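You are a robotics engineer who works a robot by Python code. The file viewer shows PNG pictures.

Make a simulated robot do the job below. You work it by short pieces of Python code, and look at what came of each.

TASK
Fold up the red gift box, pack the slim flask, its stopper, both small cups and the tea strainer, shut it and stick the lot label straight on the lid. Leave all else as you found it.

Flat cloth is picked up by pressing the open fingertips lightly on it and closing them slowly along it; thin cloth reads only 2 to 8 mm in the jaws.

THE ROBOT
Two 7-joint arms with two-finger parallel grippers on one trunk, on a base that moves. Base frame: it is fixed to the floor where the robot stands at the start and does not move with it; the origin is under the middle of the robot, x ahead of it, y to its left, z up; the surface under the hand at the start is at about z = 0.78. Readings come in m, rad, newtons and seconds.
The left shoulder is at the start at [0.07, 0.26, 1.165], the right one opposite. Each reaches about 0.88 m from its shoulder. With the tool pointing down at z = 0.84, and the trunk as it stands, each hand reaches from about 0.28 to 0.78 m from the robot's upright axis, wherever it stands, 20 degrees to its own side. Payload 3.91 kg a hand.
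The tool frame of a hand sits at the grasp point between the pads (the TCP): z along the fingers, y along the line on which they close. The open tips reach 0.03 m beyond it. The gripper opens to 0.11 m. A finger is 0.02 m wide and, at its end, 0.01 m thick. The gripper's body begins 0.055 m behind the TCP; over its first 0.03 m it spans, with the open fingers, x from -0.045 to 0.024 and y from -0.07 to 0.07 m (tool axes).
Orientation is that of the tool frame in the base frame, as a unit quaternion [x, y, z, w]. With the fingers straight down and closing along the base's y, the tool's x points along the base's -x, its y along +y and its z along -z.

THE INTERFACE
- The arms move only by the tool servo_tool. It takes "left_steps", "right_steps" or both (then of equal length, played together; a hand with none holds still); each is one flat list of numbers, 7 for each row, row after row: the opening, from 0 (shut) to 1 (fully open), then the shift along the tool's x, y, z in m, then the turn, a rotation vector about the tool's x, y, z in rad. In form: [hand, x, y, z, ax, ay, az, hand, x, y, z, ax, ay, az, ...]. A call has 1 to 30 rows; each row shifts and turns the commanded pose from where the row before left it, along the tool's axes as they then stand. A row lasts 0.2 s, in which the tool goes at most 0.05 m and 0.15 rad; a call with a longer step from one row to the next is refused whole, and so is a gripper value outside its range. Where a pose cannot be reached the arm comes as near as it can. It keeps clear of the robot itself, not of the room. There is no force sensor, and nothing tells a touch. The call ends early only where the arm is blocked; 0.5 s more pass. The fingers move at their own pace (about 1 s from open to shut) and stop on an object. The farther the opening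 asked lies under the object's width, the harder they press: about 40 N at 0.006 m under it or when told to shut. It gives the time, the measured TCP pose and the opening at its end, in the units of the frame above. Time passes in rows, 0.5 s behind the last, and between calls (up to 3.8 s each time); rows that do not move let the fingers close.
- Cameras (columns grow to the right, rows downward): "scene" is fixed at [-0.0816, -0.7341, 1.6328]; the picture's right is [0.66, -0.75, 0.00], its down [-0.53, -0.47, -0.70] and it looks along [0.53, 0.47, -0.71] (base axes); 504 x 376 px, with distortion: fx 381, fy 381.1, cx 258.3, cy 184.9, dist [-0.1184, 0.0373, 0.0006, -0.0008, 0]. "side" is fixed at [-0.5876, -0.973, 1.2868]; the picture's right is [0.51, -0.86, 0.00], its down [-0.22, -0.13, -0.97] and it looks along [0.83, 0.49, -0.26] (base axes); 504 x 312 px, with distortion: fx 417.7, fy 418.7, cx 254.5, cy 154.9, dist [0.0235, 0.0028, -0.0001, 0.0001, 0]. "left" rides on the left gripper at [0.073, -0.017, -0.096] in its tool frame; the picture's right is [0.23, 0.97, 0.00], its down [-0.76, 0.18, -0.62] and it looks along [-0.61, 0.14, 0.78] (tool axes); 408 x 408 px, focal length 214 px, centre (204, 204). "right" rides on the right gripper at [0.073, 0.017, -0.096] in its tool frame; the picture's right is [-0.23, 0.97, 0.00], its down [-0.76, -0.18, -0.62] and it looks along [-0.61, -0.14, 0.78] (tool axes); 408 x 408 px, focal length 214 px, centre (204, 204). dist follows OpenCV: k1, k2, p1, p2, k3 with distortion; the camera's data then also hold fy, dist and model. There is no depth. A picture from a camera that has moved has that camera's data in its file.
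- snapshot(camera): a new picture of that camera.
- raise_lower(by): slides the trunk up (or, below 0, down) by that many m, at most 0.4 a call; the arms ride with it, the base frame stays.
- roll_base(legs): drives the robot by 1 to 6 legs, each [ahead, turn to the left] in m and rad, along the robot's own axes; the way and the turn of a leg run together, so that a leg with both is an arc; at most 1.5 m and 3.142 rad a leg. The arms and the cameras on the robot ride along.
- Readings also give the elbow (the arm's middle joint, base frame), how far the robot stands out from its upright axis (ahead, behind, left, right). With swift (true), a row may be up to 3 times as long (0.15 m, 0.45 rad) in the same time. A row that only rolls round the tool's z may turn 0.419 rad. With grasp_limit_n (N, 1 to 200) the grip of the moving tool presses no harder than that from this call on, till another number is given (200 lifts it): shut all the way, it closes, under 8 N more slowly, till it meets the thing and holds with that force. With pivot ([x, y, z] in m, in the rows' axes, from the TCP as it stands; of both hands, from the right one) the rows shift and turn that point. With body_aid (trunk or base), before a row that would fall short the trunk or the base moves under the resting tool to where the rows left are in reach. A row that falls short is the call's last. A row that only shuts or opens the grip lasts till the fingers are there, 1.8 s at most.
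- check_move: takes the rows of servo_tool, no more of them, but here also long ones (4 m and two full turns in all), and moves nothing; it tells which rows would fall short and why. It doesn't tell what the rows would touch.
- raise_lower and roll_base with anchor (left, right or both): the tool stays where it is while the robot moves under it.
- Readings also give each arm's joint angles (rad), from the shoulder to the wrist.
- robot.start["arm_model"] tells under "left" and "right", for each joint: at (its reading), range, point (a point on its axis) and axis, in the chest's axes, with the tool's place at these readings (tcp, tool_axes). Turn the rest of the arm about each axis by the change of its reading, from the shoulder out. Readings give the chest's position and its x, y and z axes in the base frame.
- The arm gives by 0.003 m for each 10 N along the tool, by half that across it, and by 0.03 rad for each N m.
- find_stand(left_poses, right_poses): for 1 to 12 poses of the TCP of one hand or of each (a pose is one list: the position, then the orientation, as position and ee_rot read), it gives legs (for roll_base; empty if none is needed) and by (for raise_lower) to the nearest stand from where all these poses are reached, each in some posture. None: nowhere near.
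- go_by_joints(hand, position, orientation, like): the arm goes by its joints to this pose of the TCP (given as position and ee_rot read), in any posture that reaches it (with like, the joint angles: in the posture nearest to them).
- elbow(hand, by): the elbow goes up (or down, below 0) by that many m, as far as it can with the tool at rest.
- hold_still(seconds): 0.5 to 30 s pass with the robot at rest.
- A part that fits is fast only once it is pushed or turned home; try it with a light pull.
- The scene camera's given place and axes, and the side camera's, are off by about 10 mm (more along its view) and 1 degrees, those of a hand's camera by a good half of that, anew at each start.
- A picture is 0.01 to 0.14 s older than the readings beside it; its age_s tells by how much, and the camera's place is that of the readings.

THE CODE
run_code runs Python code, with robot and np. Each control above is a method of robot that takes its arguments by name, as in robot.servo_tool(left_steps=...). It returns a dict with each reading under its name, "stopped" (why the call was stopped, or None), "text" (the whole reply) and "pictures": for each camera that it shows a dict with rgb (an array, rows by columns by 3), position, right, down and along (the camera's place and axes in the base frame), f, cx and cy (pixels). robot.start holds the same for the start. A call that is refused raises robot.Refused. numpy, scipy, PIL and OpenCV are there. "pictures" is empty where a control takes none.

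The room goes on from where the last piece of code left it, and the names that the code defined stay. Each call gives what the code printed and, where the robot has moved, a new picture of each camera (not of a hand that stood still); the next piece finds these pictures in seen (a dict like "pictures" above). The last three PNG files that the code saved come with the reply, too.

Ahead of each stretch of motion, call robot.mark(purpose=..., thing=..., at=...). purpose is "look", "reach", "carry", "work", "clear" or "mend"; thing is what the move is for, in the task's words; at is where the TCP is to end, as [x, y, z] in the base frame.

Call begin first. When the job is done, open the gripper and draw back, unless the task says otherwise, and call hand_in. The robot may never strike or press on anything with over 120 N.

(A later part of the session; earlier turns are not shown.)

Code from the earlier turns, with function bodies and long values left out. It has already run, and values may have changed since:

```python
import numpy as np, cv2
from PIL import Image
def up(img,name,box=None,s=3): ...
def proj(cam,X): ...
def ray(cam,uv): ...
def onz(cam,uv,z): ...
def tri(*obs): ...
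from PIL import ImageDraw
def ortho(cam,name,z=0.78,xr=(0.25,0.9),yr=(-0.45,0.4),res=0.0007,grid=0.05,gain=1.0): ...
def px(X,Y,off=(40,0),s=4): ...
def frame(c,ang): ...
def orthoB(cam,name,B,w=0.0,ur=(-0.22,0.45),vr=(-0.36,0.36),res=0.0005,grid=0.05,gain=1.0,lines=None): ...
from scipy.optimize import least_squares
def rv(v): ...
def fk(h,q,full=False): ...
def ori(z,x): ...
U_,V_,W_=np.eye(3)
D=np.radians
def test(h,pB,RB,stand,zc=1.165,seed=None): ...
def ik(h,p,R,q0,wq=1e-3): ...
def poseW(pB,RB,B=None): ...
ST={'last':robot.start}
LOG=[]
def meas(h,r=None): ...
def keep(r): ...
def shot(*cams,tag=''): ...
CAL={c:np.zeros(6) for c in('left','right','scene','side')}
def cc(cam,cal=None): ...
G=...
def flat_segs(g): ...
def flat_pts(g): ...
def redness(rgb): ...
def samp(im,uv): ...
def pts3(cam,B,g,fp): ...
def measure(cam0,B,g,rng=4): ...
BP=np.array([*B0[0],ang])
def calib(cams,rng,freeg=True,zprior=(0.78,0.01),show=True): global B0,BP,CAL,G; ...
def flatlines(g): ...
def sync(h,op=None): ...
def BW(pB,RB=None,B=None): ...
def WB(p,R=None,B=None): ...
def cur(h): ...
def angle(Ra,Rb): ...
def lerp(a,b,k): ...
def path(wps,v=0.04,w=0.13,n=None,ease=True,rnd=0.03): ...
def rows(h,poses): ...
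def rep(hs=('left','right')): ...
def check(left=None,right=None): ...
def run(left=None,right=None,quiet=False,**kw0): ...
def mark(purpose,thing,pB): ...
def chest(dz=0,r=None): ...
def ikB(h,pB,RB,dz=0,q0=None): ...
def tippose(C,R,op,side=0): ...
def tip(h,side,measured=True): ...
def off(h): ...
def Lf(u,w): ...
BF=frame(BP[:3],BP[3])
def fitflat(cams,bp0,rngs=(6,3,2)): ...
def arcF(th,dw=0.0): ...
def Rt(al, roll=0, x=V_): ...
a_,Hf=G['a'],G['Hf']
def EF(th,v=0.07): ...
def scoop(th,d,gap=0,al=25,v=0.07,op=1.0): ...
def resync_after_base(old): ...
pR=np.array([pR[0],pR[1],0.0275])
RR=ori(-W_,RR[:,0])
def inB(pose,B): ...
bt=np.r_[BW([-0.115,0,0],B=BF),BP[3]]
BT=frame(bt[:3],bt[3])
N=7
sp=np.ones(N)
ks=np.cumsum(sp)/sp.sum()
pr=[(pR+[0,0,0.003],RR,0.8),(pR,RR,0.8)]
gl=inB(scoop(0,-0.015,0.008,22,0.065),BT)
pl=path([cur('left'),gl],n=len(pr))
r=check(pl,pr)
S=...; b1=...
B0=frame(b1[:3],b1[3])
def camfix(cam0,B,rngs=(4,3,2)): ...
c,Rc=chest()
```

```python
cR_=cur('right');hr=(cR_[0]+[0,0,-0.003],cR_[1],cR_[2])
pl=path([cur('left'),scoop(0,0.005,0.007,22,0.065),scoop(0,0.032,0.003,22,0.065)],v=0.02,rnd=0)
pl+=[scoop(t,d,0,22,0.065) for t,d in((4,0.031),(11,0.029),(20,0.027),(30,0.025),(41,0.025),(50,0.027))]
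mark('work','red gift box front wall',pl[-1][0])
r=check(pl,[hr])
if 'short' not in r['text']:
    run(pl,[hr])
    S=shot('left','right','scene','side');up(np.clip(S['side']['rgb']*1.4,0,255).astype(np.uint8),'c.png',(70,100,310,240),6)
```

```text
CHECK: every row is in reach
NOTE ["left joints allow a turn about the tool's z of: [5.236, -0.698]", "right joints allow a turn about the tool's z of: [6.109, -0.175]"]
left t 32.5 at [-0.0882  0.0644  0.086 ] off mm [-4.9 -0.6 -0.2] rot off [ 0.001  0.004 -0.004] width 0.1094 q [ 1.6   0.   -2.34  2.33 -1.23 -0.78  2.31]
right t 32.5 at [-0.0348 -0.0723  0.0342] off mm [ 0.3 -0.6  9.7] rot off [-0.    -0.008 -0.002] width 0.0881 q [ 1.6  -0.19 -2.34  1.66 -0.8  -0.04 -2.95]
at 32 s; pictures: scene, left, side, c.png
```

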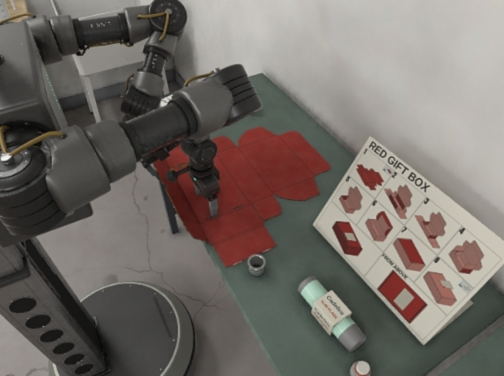

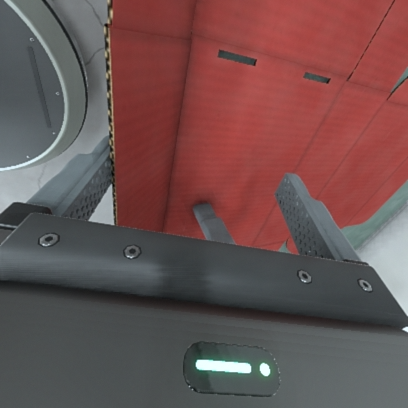

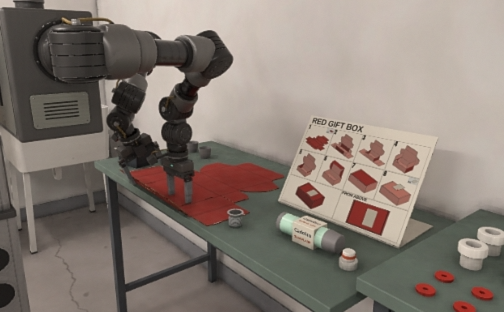

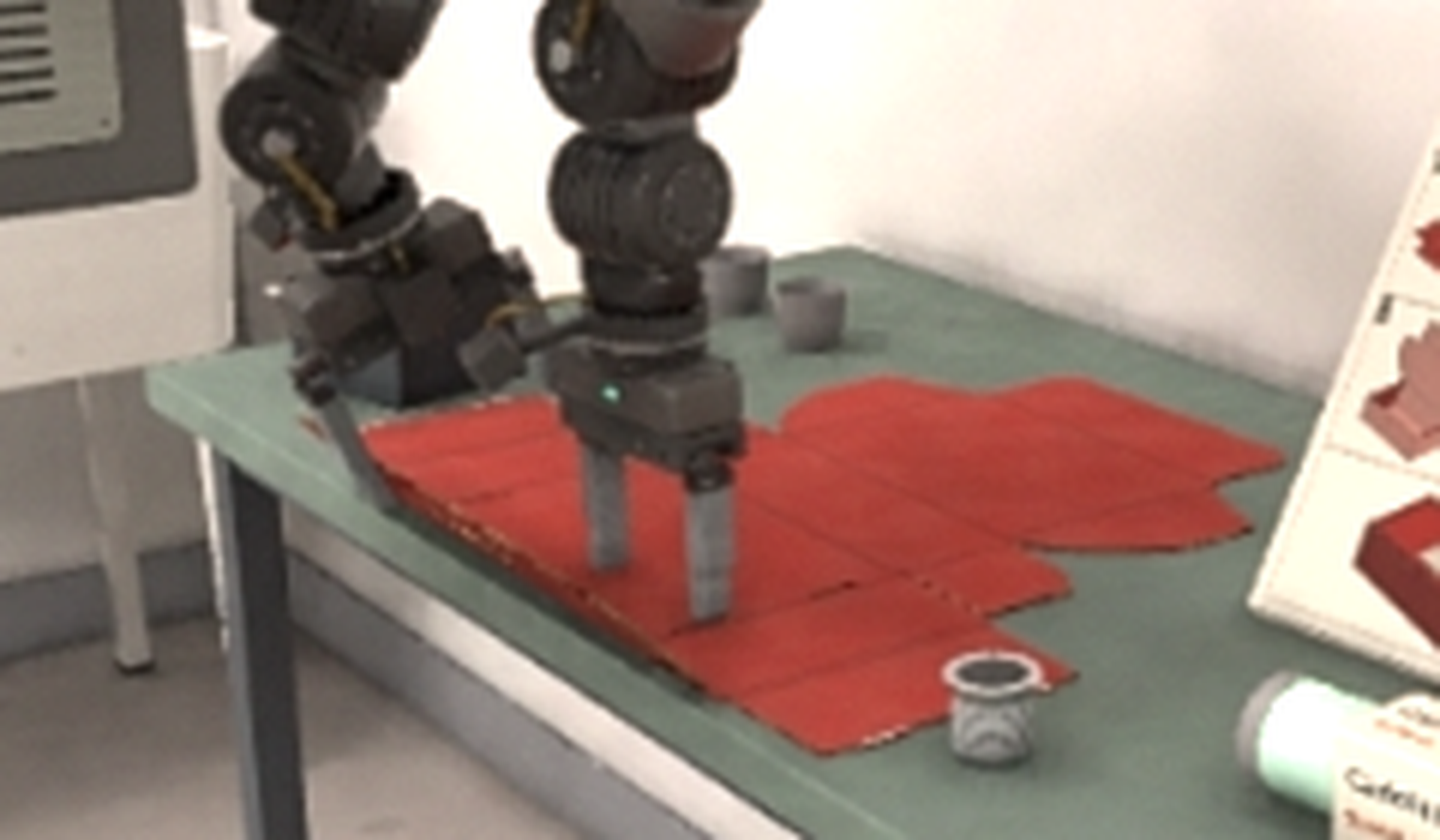

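```python
def hinge(p,ax,deg):
    T=np.eye(4);R=rv(np.array(ax,float)*D(deg));T[:3,:3]=R;T[:3,3]=np.array(p)-R@np.array(p);return T
def panels(A):
    """A: fold angles in degrees. Returns name -> (polygon in the box frame, transform)"""
    g=G;a,b,bf,Hf,Hb,ear,L,bl,T,bt,du,Hs,sp,Hi=[g[k] for k in 'a b bf Hf Hb ear L bl T bt du Hs sp Hi'.split()]
    A={**dict.fromkeys('f k l t efL efR ekL ekR dL dR sL sR iL iR g'.split(),0.0),**A};h=0.00075
    ul=a+Hb;ut=ul+L;out={}
    def add(n,poly,Tm):
        X=np.array([[p[0],p[1],h,1] for p in poly])@Tm.T;out[n]=(X[:,:3],Tm)
    T0=hinge([a,0,h],V_,A['g'])      # base raised about the back crease
    add('base',[(-a,-b),(-a,b),(a,b),(a,-b)],T0)
    Tf=T0@hinge([-a,0,h],V_,A['f']);add('f',[(-a,-bf),(-a-Hf,-bf),(-a-Hf,-0.01),(-a-Hf+0.01,0),(-a-Hf,0.01),(-a-Hf,bf),(-a,bf)],Tf)
    Tk=T0@hinge([a,0,h],-V_,A['k']);add('k',[(a,-bf),(ul,-bf),(ul,bf),(a,bf)],Tk)
    Tl=Tk@hinge([ul,0,h],-V_,A['l']);add('l',[(ul,-bl),(ut,-bl),(ut,bl),(ul,bl)],Tl)
    add('t',[(ut,-bt),(ut+T-0.018,-bt),(ut+T-0.005,-bt+0.005),(ut+T,-bt+0.018),(ut+T,bt-0.018),(ut+T-0.005,bt-0.005),(ut+T-0.018,bt),(ut,bt)],Tl@hinge([ut,0,h],-V_,A['t']))
    for s,n in((1,'L'),(-1,'R')):
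        for q,m,Tm in((-1,'ef',Tf),(1,'ek',Tk)):
            add(m+n,[(q*(a+0.003),s*bf),(q*(a+0.003),s*(bf+ear)),(q*(a+0.063),s*(bf+ear)),(q*(a+0.075),s*(bf+ear-0.022)),(q*(a+0.079),s*bf)],Tm@hinge([0,s*bf,h],s*U_,A[m+n]))
        add('d'+n,[(ul+0.002,s*bl),(ul+0.008,s*(bl+0.018)),(ul+0.022,s*(bl+0.038)),(ul+0.045,s*(bl+0.057)),(ul+0.075,s*(bl+du)),(ut-g['df'],s*(bl+du)),(ut-g['d0'],s*bl)],Tl@hinge([0,s*bl,h],s*U_,A['d'+n]))
        Ts=T0@hinge([0,s*b,h],s*U_,A['s'+n]);add('s'+n,[(-a,s*b),(-a,s*(b+Hs)),(a,s*(b+Hs)),(a,s*b)],Ts)
        Ti=Ts@hinge([0,s*(b+Hs),h],s*U_,A['i'+n]/2)@hinge([0,s*(b+Hs+sp),h],s*U_,A['i'+n]/2);vi=b+Hs+sp
        add('i'+n,[(-g['ai0'],s*vi),(-g['ai1'],s*(vi+Hi)),(g['ai1'],s*(vi+Hi)),(g['ai0'],s*vi)],Ti)
        for q in(1,-1): add('slot%s%d'%(n,q),[(q*0.0265,s*0.1238),(q*0.06,s*0.1238),(q*0.06,s*0.1285),(q*0.0265,s*0.1285)],T0)
    return out
def overlay(cam0,name,A,B=None,box=None,s=3,gain=1.0,only=None,extra=None,col=(255,255,0)):
    B=B or B0;cam=cc(cam0);im=np.clip(cam['rgb']*gain,0,255).astype(np.uint8);box=box or (0,0,im.shape[1],im.shape[0])
    I=Image.fromarray(im).crop(box);I=I.resize((I.width*s,I.height*s),Image.LANCZOS);Dr=ImageDraw.Draw(I)
    PP=[np.vstack([X,X[:1]]) for n,(X,_) in panels(A).items() if only is None or n in only]+[np.array(e) for e in(extra or [])]
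    for X in PP:
        for p,q in zip(X[:-1],X[1:]):
            L=(p+np.linspace(0,1,12)[:,None]*(q-p))@B[1].T+B[0];ok=(L-cam['position'])@cam['along']>0.02
            uv=(proj(cam,L[ok])-box[:2])*s
            if len(uv)>1 and abs(uv).max()<2e4: Dr.line([tuple(x) for x in uv],fill=col)
    I.save(name)
print(tip('left',-1))
b1=fitflat([S['scene']],b1)
overlay(S['left'],'a.png',dict(f=42),box=(0,0,408,260),s=4,gain=1.3)
overlay(S['side'],'b.png',dict(f=42),box=(90,130,300,240),s=7,gain=1.3)
overlay(S['scene'],'c.png',dict(f=42),box=(130,110,350,290),s=6,gain=1.3)
```

```text
[-0.12786429  0.06459817  0.03785029]
fit [('scene', 123)] shift in start frame [-0.0967  0.0004  0.    ] turn -1.02
at 32 s; pictures: a.png, b.png, c.png
```

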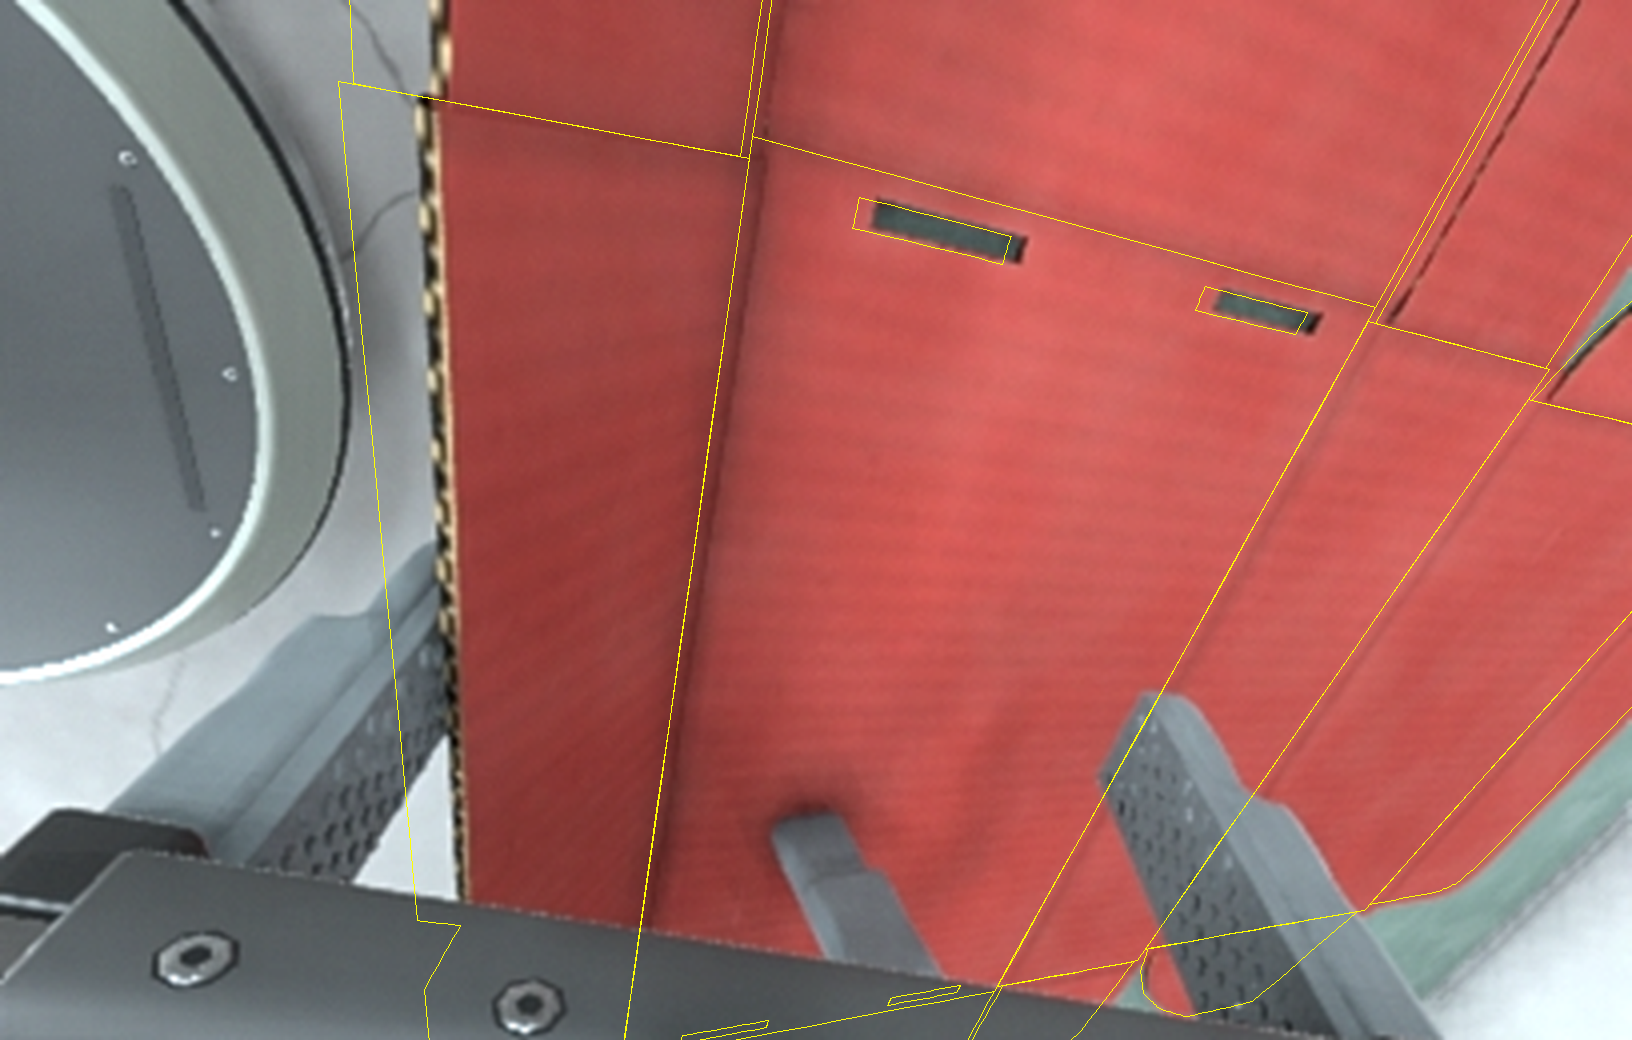

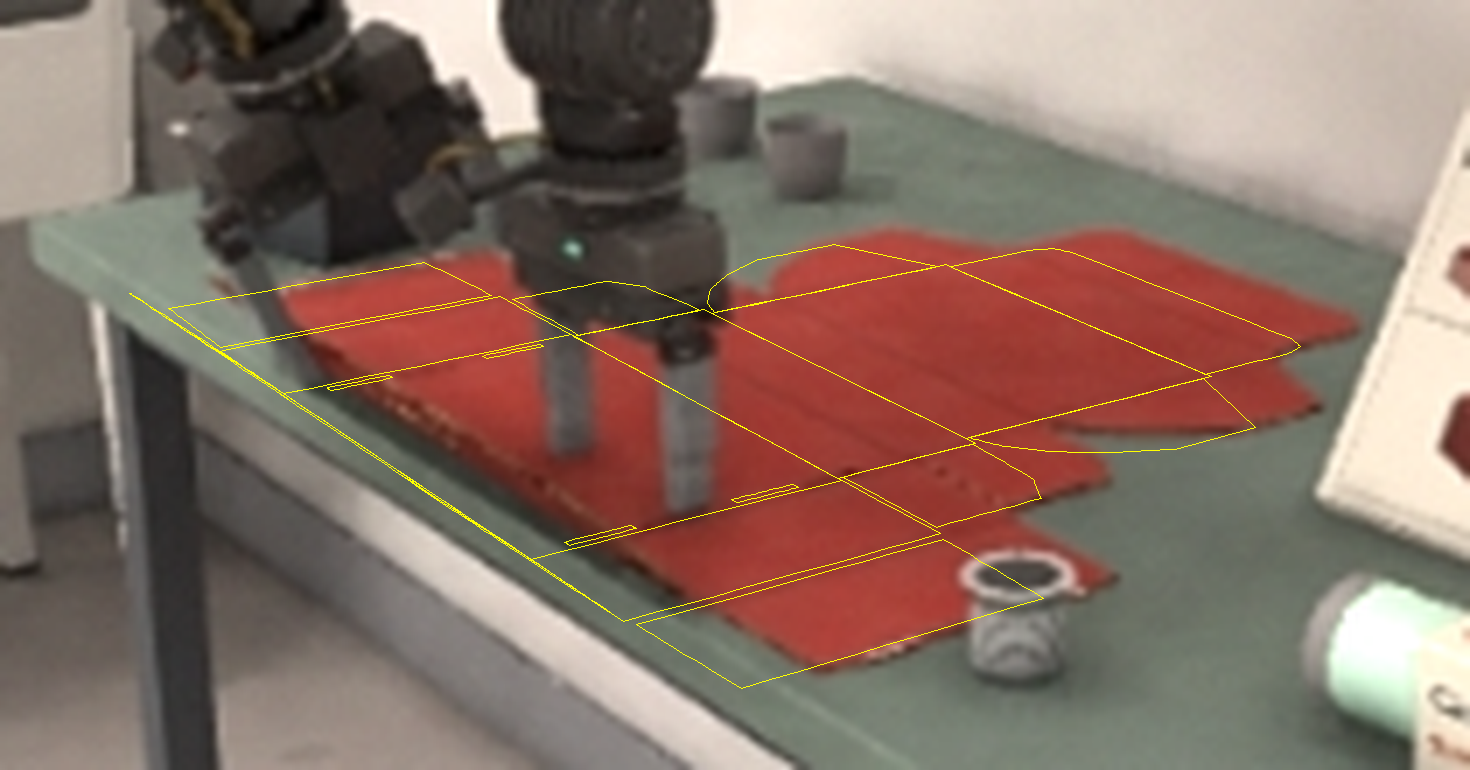

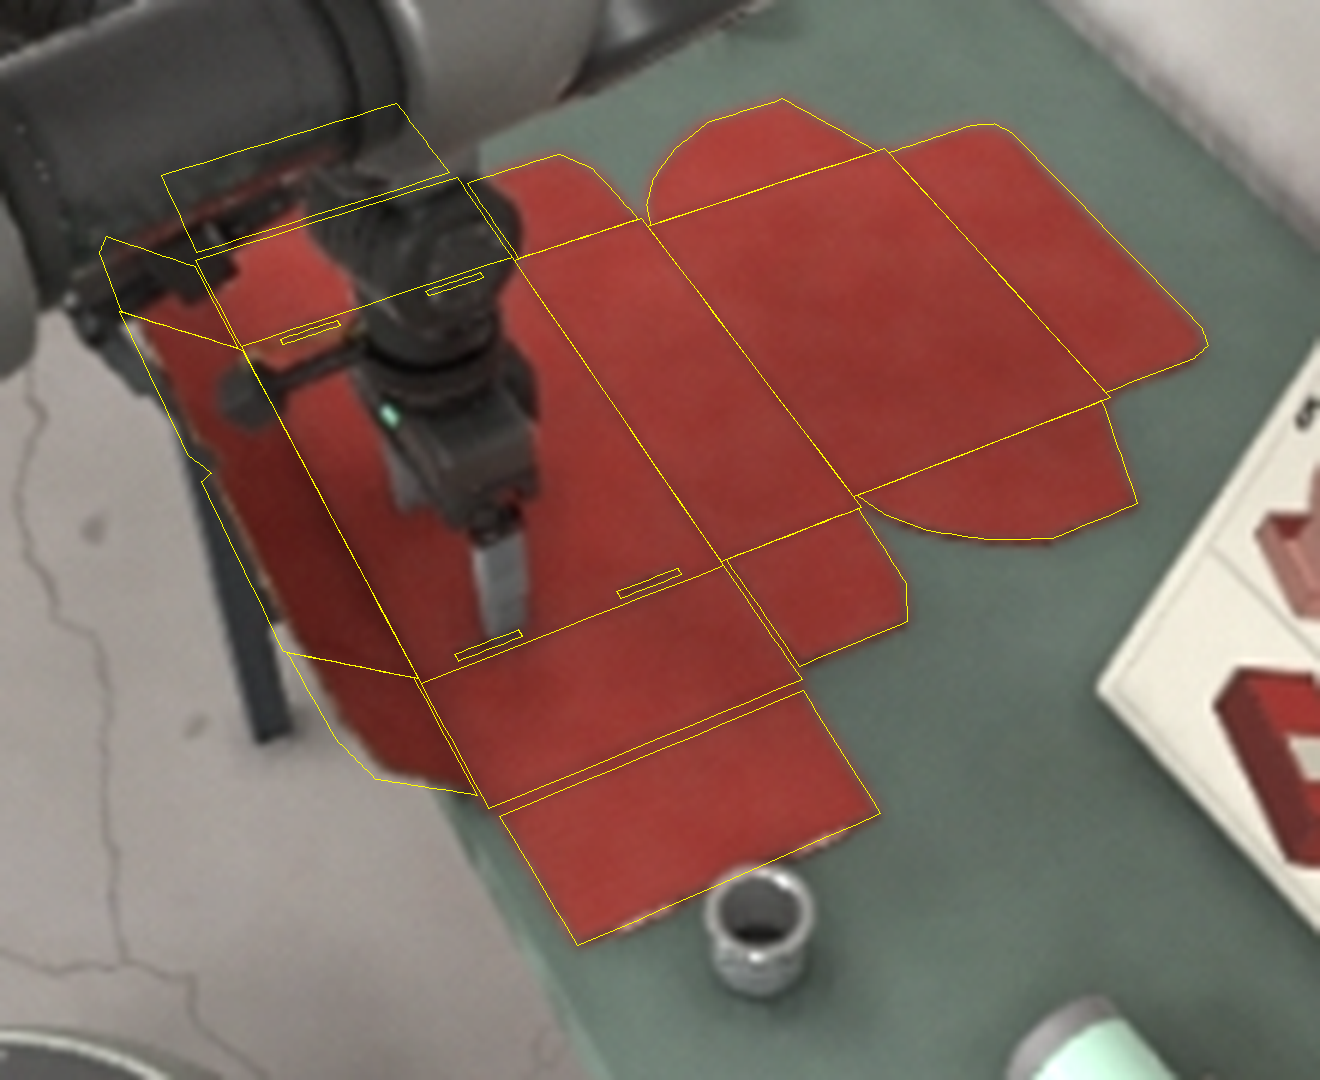

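```python
sp_=[((-0.0757,0.30),(327,305)),((0.0757,0.30),(556,259)),((0.0757,-0.30),(1220,552)),((-0.0813,-0.132),(730,527)),((-0.162,-0.13),(570,571)),((-0.157,0),(440,483)),((0.162,-0.125),(1135,415)),((0.162,0.125),(838,296)),((0.101,-0.291),(1250,531)),((0.398,0.536),(778,112)),((-0.195,0.536),(5,318))]
cS=[c for c in LOG if c['name']=='side'][0]
def f(x):
    cam=cc(cS,{'side':x})
    return np.r_[np.concatenate([(proj(cam,BW([*p,0.001],B=BF))[0]-px(*q,off=(100,125),s=7))/0.5 for p,q in sp_]),x/np.array([0.012]*3+[0.017]*3)]
s=least_squares(f,np.zeros(6),loss='soft_l1');CAL['side']=s.x;print(np.round(s.x,4),np.round(f(s.x)[:-6]*.5,1))
overlay(cS,'a.png',{},B=BF,box=(100,125,310,240),s=7,gain=1.3)
overlay(S['side'],'b.png',dict(f=49),box=(90,130,300,240),s=7,gain=1.3)
print(WB(S['left']['position']),WB(meas('left')[0]+meas('left')[1]@np.array([0.073,-0.017,-0.096])))
B0=frame(b1[:3],b1[3])
camfix(S['left'],B0,(6,4,2))
for c in LOG:
    if c['name']=='left': print(np.round(c['position'],4),c['age_s'])
```

```text
[ 0.0116  0.0023 -0.006  -0.0102 -0.0137 -0.0029] [-0.4  0.6  0.1  0.3  0.3 -0.2 -0.3  0.   0.4 -0.3  0.7  0.4 -2.4 -0.6
  0.3  0.6 -0.1  0.1  0.6 -0.2 -5.2 -8.7]
[-0.1370382   0.13794041  0.1695    ] [-0.1392757   0.13755496  0.16889753]
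left 93 [-0.0019 -0.0005 -0.0026 -0.0005  0.0001  0.0004]
[0.4078 0.3808 1.1697] 0.033
[0.6389 0.204  1.1708] 0.05
[0.4901 0.1065 1.0059] 0.043
[0.4381 0.0944 0.9174] 0.051
[0.4419 0.0922 0.9069] 0.03
[0.4412 0.0941 0.9064] 0.051
[0.4505 0.089  0.9435] 0.044
[0.4518 0.0904 0.9063] 0.035
[0.4518 0.0904 0.9063] 0.035
[0.5086 0.0712 0.9776] 0.044
[0.4839 0.0794 0.9777] 0.045
[0.3704 0.1189 0.9769] 0.027
[0.2918 0.14   0.9215] 0.028
[0.3614 0.1193 0.9495] 0.05
at 32 s; pictures: a.png, b.png
```

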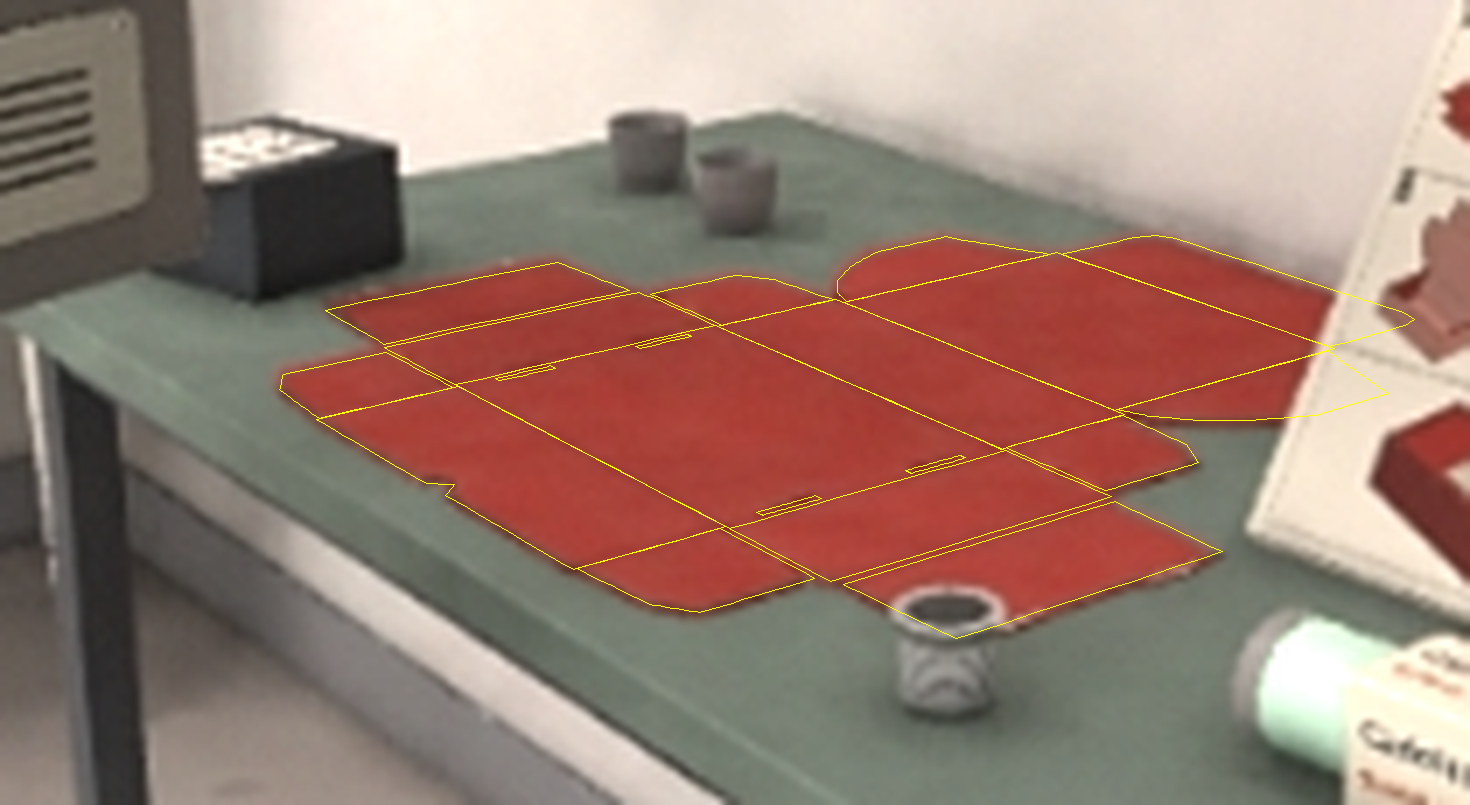

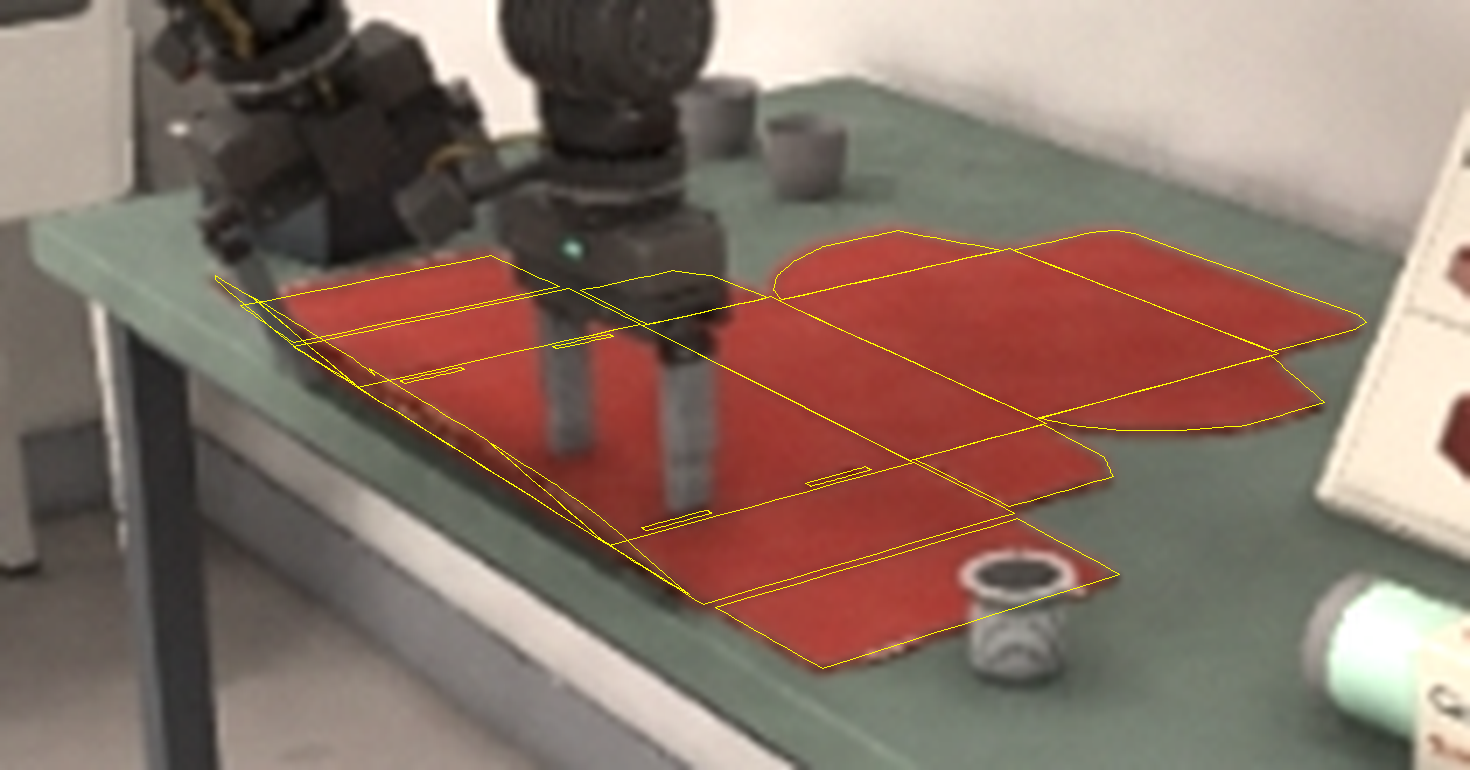

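```python
print(ST['last']['text'])
c,Rc=chest()
for h in('left','right'):
    p,R=fk(h,ST['last'][h+'_joint angles']);print(h,'fk',np.round(WB(c+Rc@p),4),'read',np.round(WB(meas(h)[0]),4),'aim',np.round(cur(h)[0],4))
print(WB(c))
```

```text
time_s: 32.5
left_position: [0.3818, 0.0334, 0.866]
left_ee_rot: [0.807, 0.56, 0.108, 0.155]
left_width: 0.1094
left_joint angles: [1.599, 0.0, -2.337, 2.327, -1.227, -0.775, 2.313]
left_elbow: [0.4911, 0.1011, 1.2433]
right_position: [0.3846, -0.1133, 0.8142]
right_ee_rot: [0.141, 0.99, -0.001, 0.004]
right_width: 0.0881
right_joint angles: [1.595, -0.187, -2.339, 1.658, -0.799, -0.04, -2.95]
right_elbow: [0.3467, -0.278, 1.2435]
left joints allow a turn about the tool's z of: [5.236, -0.698]
right joints allow a turn about the tool's z of: [6.109, -0.175]
trunk travel left (down, up): [-0.761, 0.179]
robot x, y, heading: [-0.0119, 0.0271, -0.336]
stands out: [0.518, 0.284, 0.33, 0.326]
chest position: [-0.012, 0.028, 1.2548]
chest axes: [[0.9425, -0.3343, 0.0016], [0.3343, 0.9425, -0.0002], [-0.0015, 0.0008, 1.0]]
left fk [-0.0864  0.0641  0.0863] read [-0.0878  0.0643  0.086 ] aim [-0.0828  0.0649  0.0862]
right fk [-0.0358 -0.0733  0.0325] read [-0.0344 -0.0723  0.0342] aim [-0.0347 -0.0717  0.0245]
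[-0.4553894  -0.07696196  0.4748    ]
at 32 s; pictures: none, as the robot has not moved
```

```python
def wallpt(th,r,v=0.065): return np.array([-a_-r*np.cos(D(th)),v,0.001+r*np.sin(D(th))])
o=np.array([-0.004,0,-0.001])
pl=[scoop(59,0.030,0,20,0.065)]
for th,al in((70,17),(81,10),(92,3),(101,0),(105,0)):
    R=Rt(al);pl.append(tippose(wallpt(th,0.048)-0.001*R[:,1]-o*min(1,(th-60)/30),R,1.0,-1))
pl+=path([pl[-1],(np.array([-a_,0.065,0.076])-o,Rt(0),1.0)],v=0.03)
mark('work','red gift box front wall',pl[-1][0])
r=check(pl)
if 'short' not in r['text']:
    run(pl);rep(['right'])
    S=shot('left','right','scene','side')
    b1=fitflat([S['scene']],b1);B0=frame(b1[:3],b1[3])
    overlay(S['left'],'a.png',dict(f=85),box=(0,0,408,260),s=4,gain=1.3)
    overlay(S['side'],'b.png',dict(f=85),box=(90,110,300,240),s=7,gain=1.3)
    overlay(S['scene'],'c.png',dict(f=85),box=(130,110,350,290),s=6,gain=1.3)
```

```text
CHECK: every row is in reach
NOTE ["left joints allow a turn about the tool's z of: [2.793, -1.222]"]
left t 35.0 at [-0.0797  0.0639  0.077 ] off mm [-2.5 -1.1  0. ] rot off [-0.001 -0.004 -0.002] width 0.1088 q [ 1.56  0.26 -2.13  2.11 -1.08 -0.29  1.76]
right t 35.0 at [-0.034  -0.0722  0.0342] off mm [ 0.6 -0.5  9.7] rot off [ 0.001 -0.004 -0.006] width 0.0881 q [ 1.59 -0.19 -2.34  1.66 -0.8  -0.04 -2.95]
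fit [('scene', 110)] shift in start frame [-0.0961  0.0001  0.    ] turn -1.32
at 35 s; pictures: scene, left, side, a.png, b.png, c.png
```

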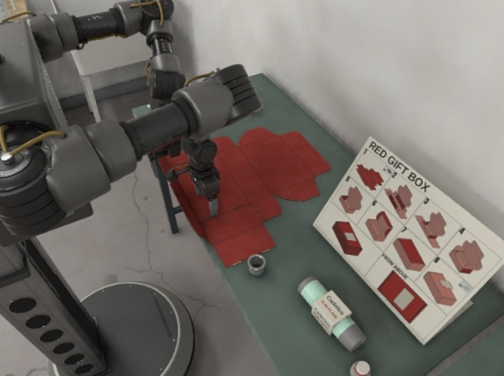

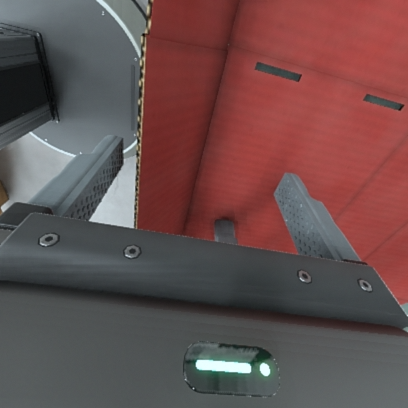

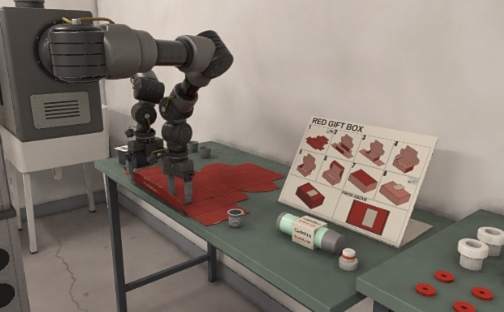

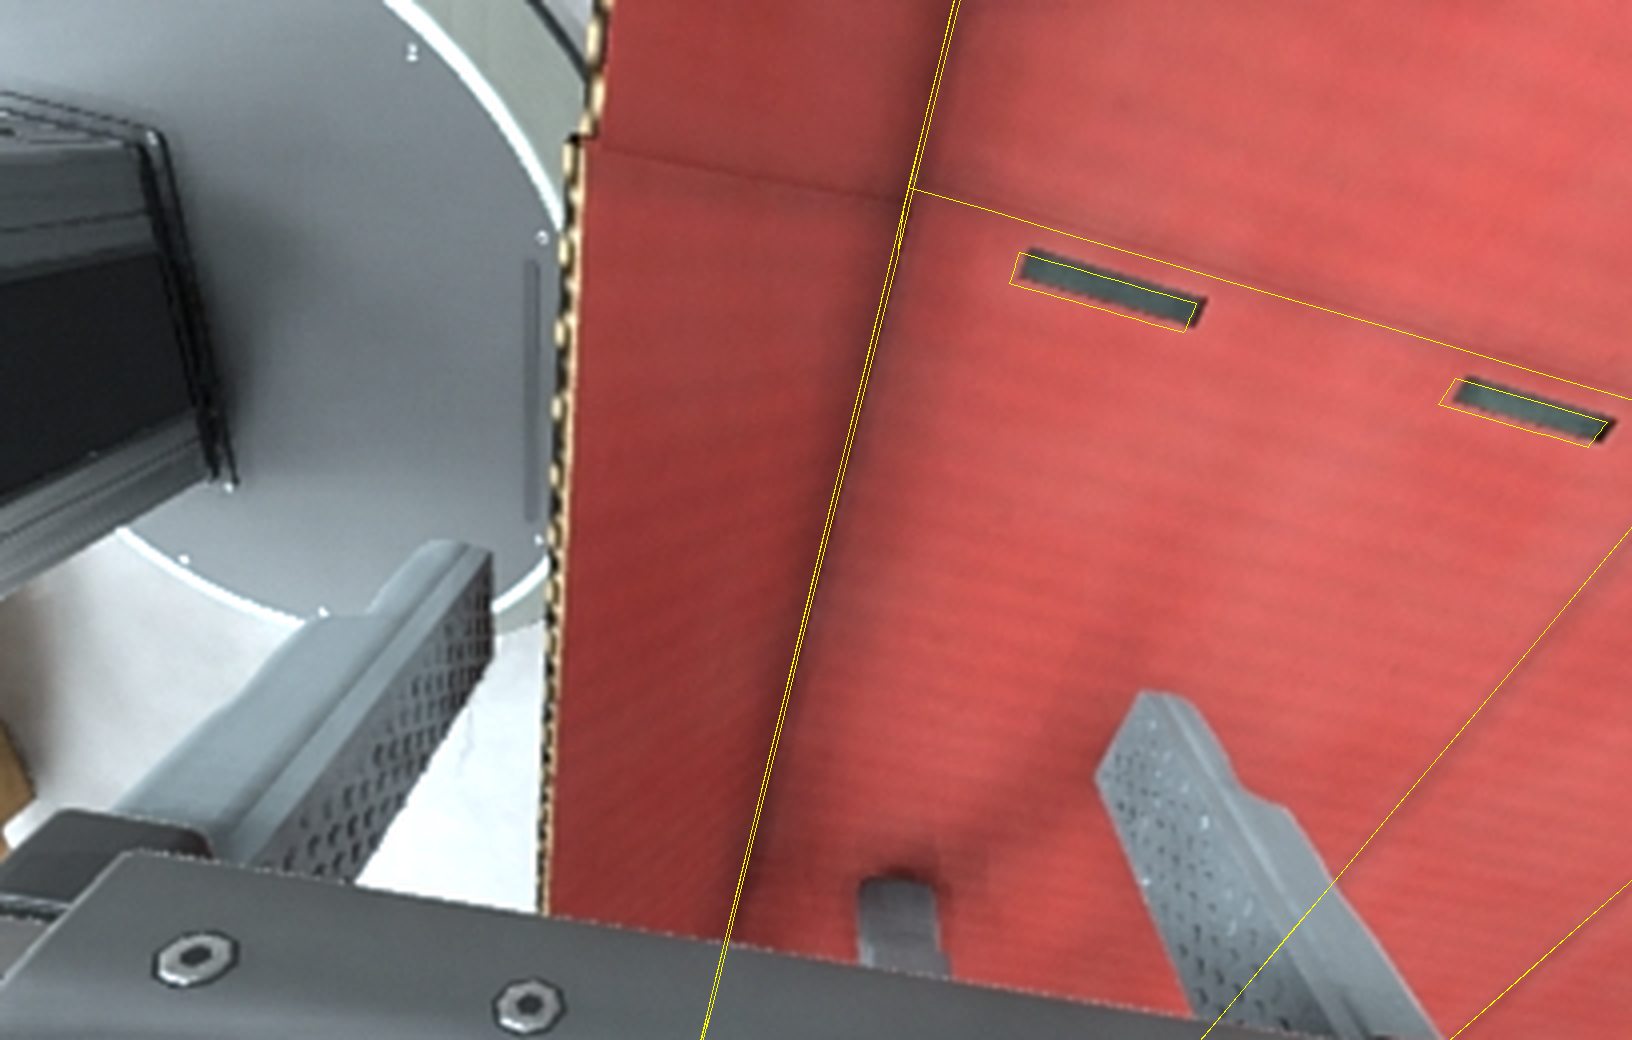

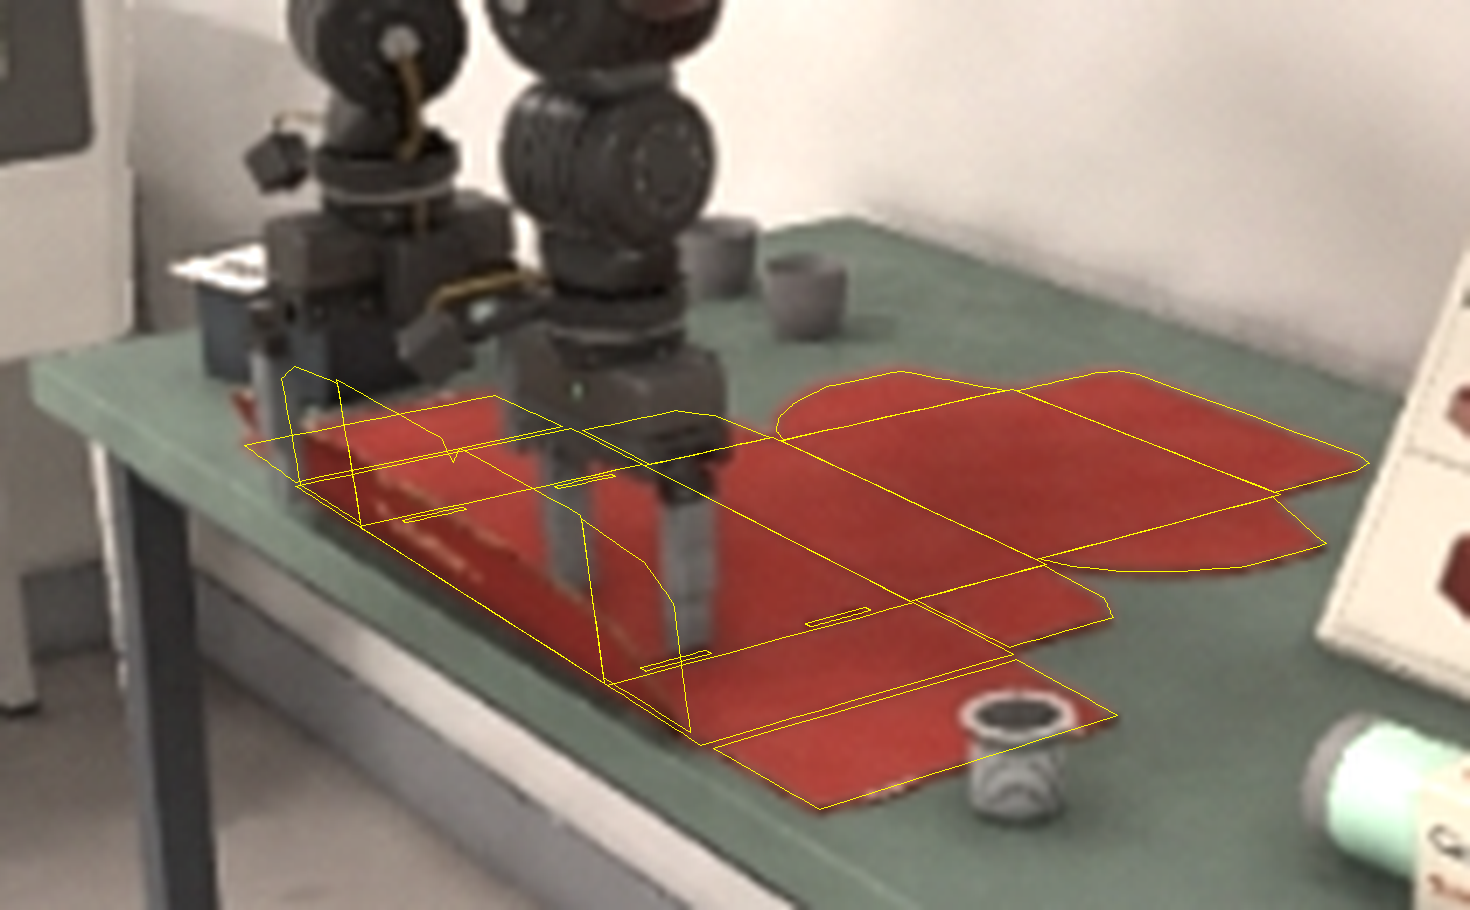

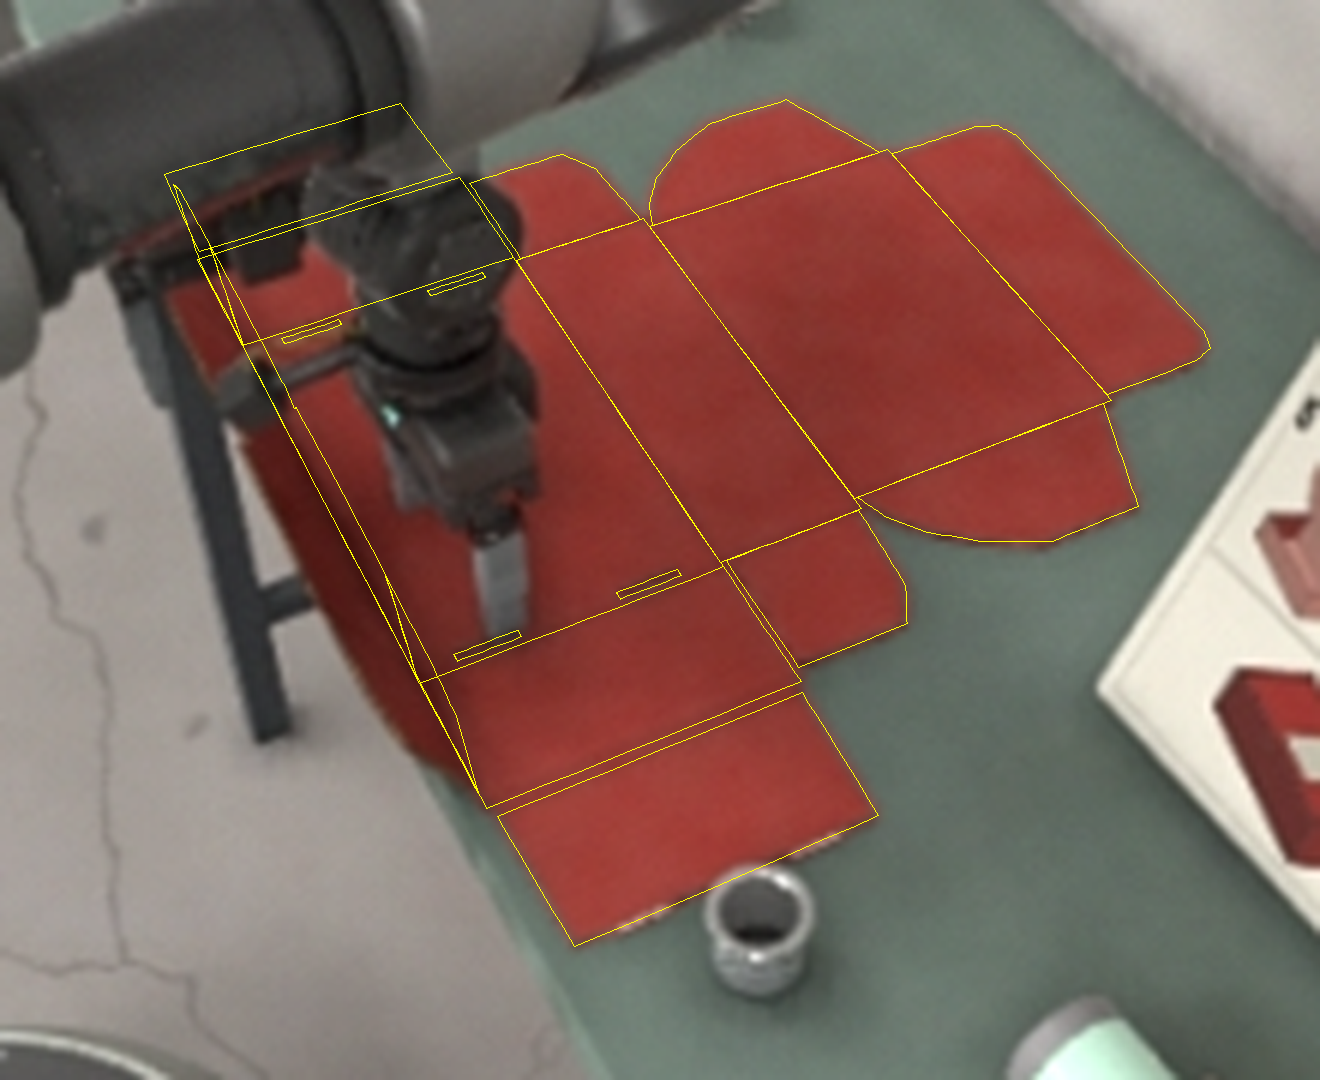

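```python
def fitang(cam0,key,panel,idx,uv,A,B=None,rng=(-30,185)):
    """angle `key` at which the panel's vertex idx (or edge (i,j)) comes nearest to the pixel uv"""
    B=B or B0;cam=cc(cam0);best=[]
    for t in np.arange(*rng,0.25):
        X=panels({**A,key:t})[panel][0]
        X=X[[idx]] if np.isscalar(idx) else X[idx[0]]+np.linspace(0,1,200)[:,None]*(X[idx[1]]-X[idx[0]])
        best.append((np.linalg.norm(proj(cam,X@B[1].T+B[0])-uv,axis=1).min(),t))
    e,t=min(best);return t,round(e,1)
print(fitang(S['left'],'f','f',6-1,px(574,141,(0,0),4),{}),fitang(S['left'],'f','f',(4,5),px(547,800,(0,0),4),{}))
S2=shot('left','scene')
up(S2['left']['rgb'],'a.png',(0,0,408,260),4)
```

```text
(np.float64(60.75), np.float64(2.6)) (np.float64(61.25), np.float64(0.3))
at 35 s; pictures: a.png
```

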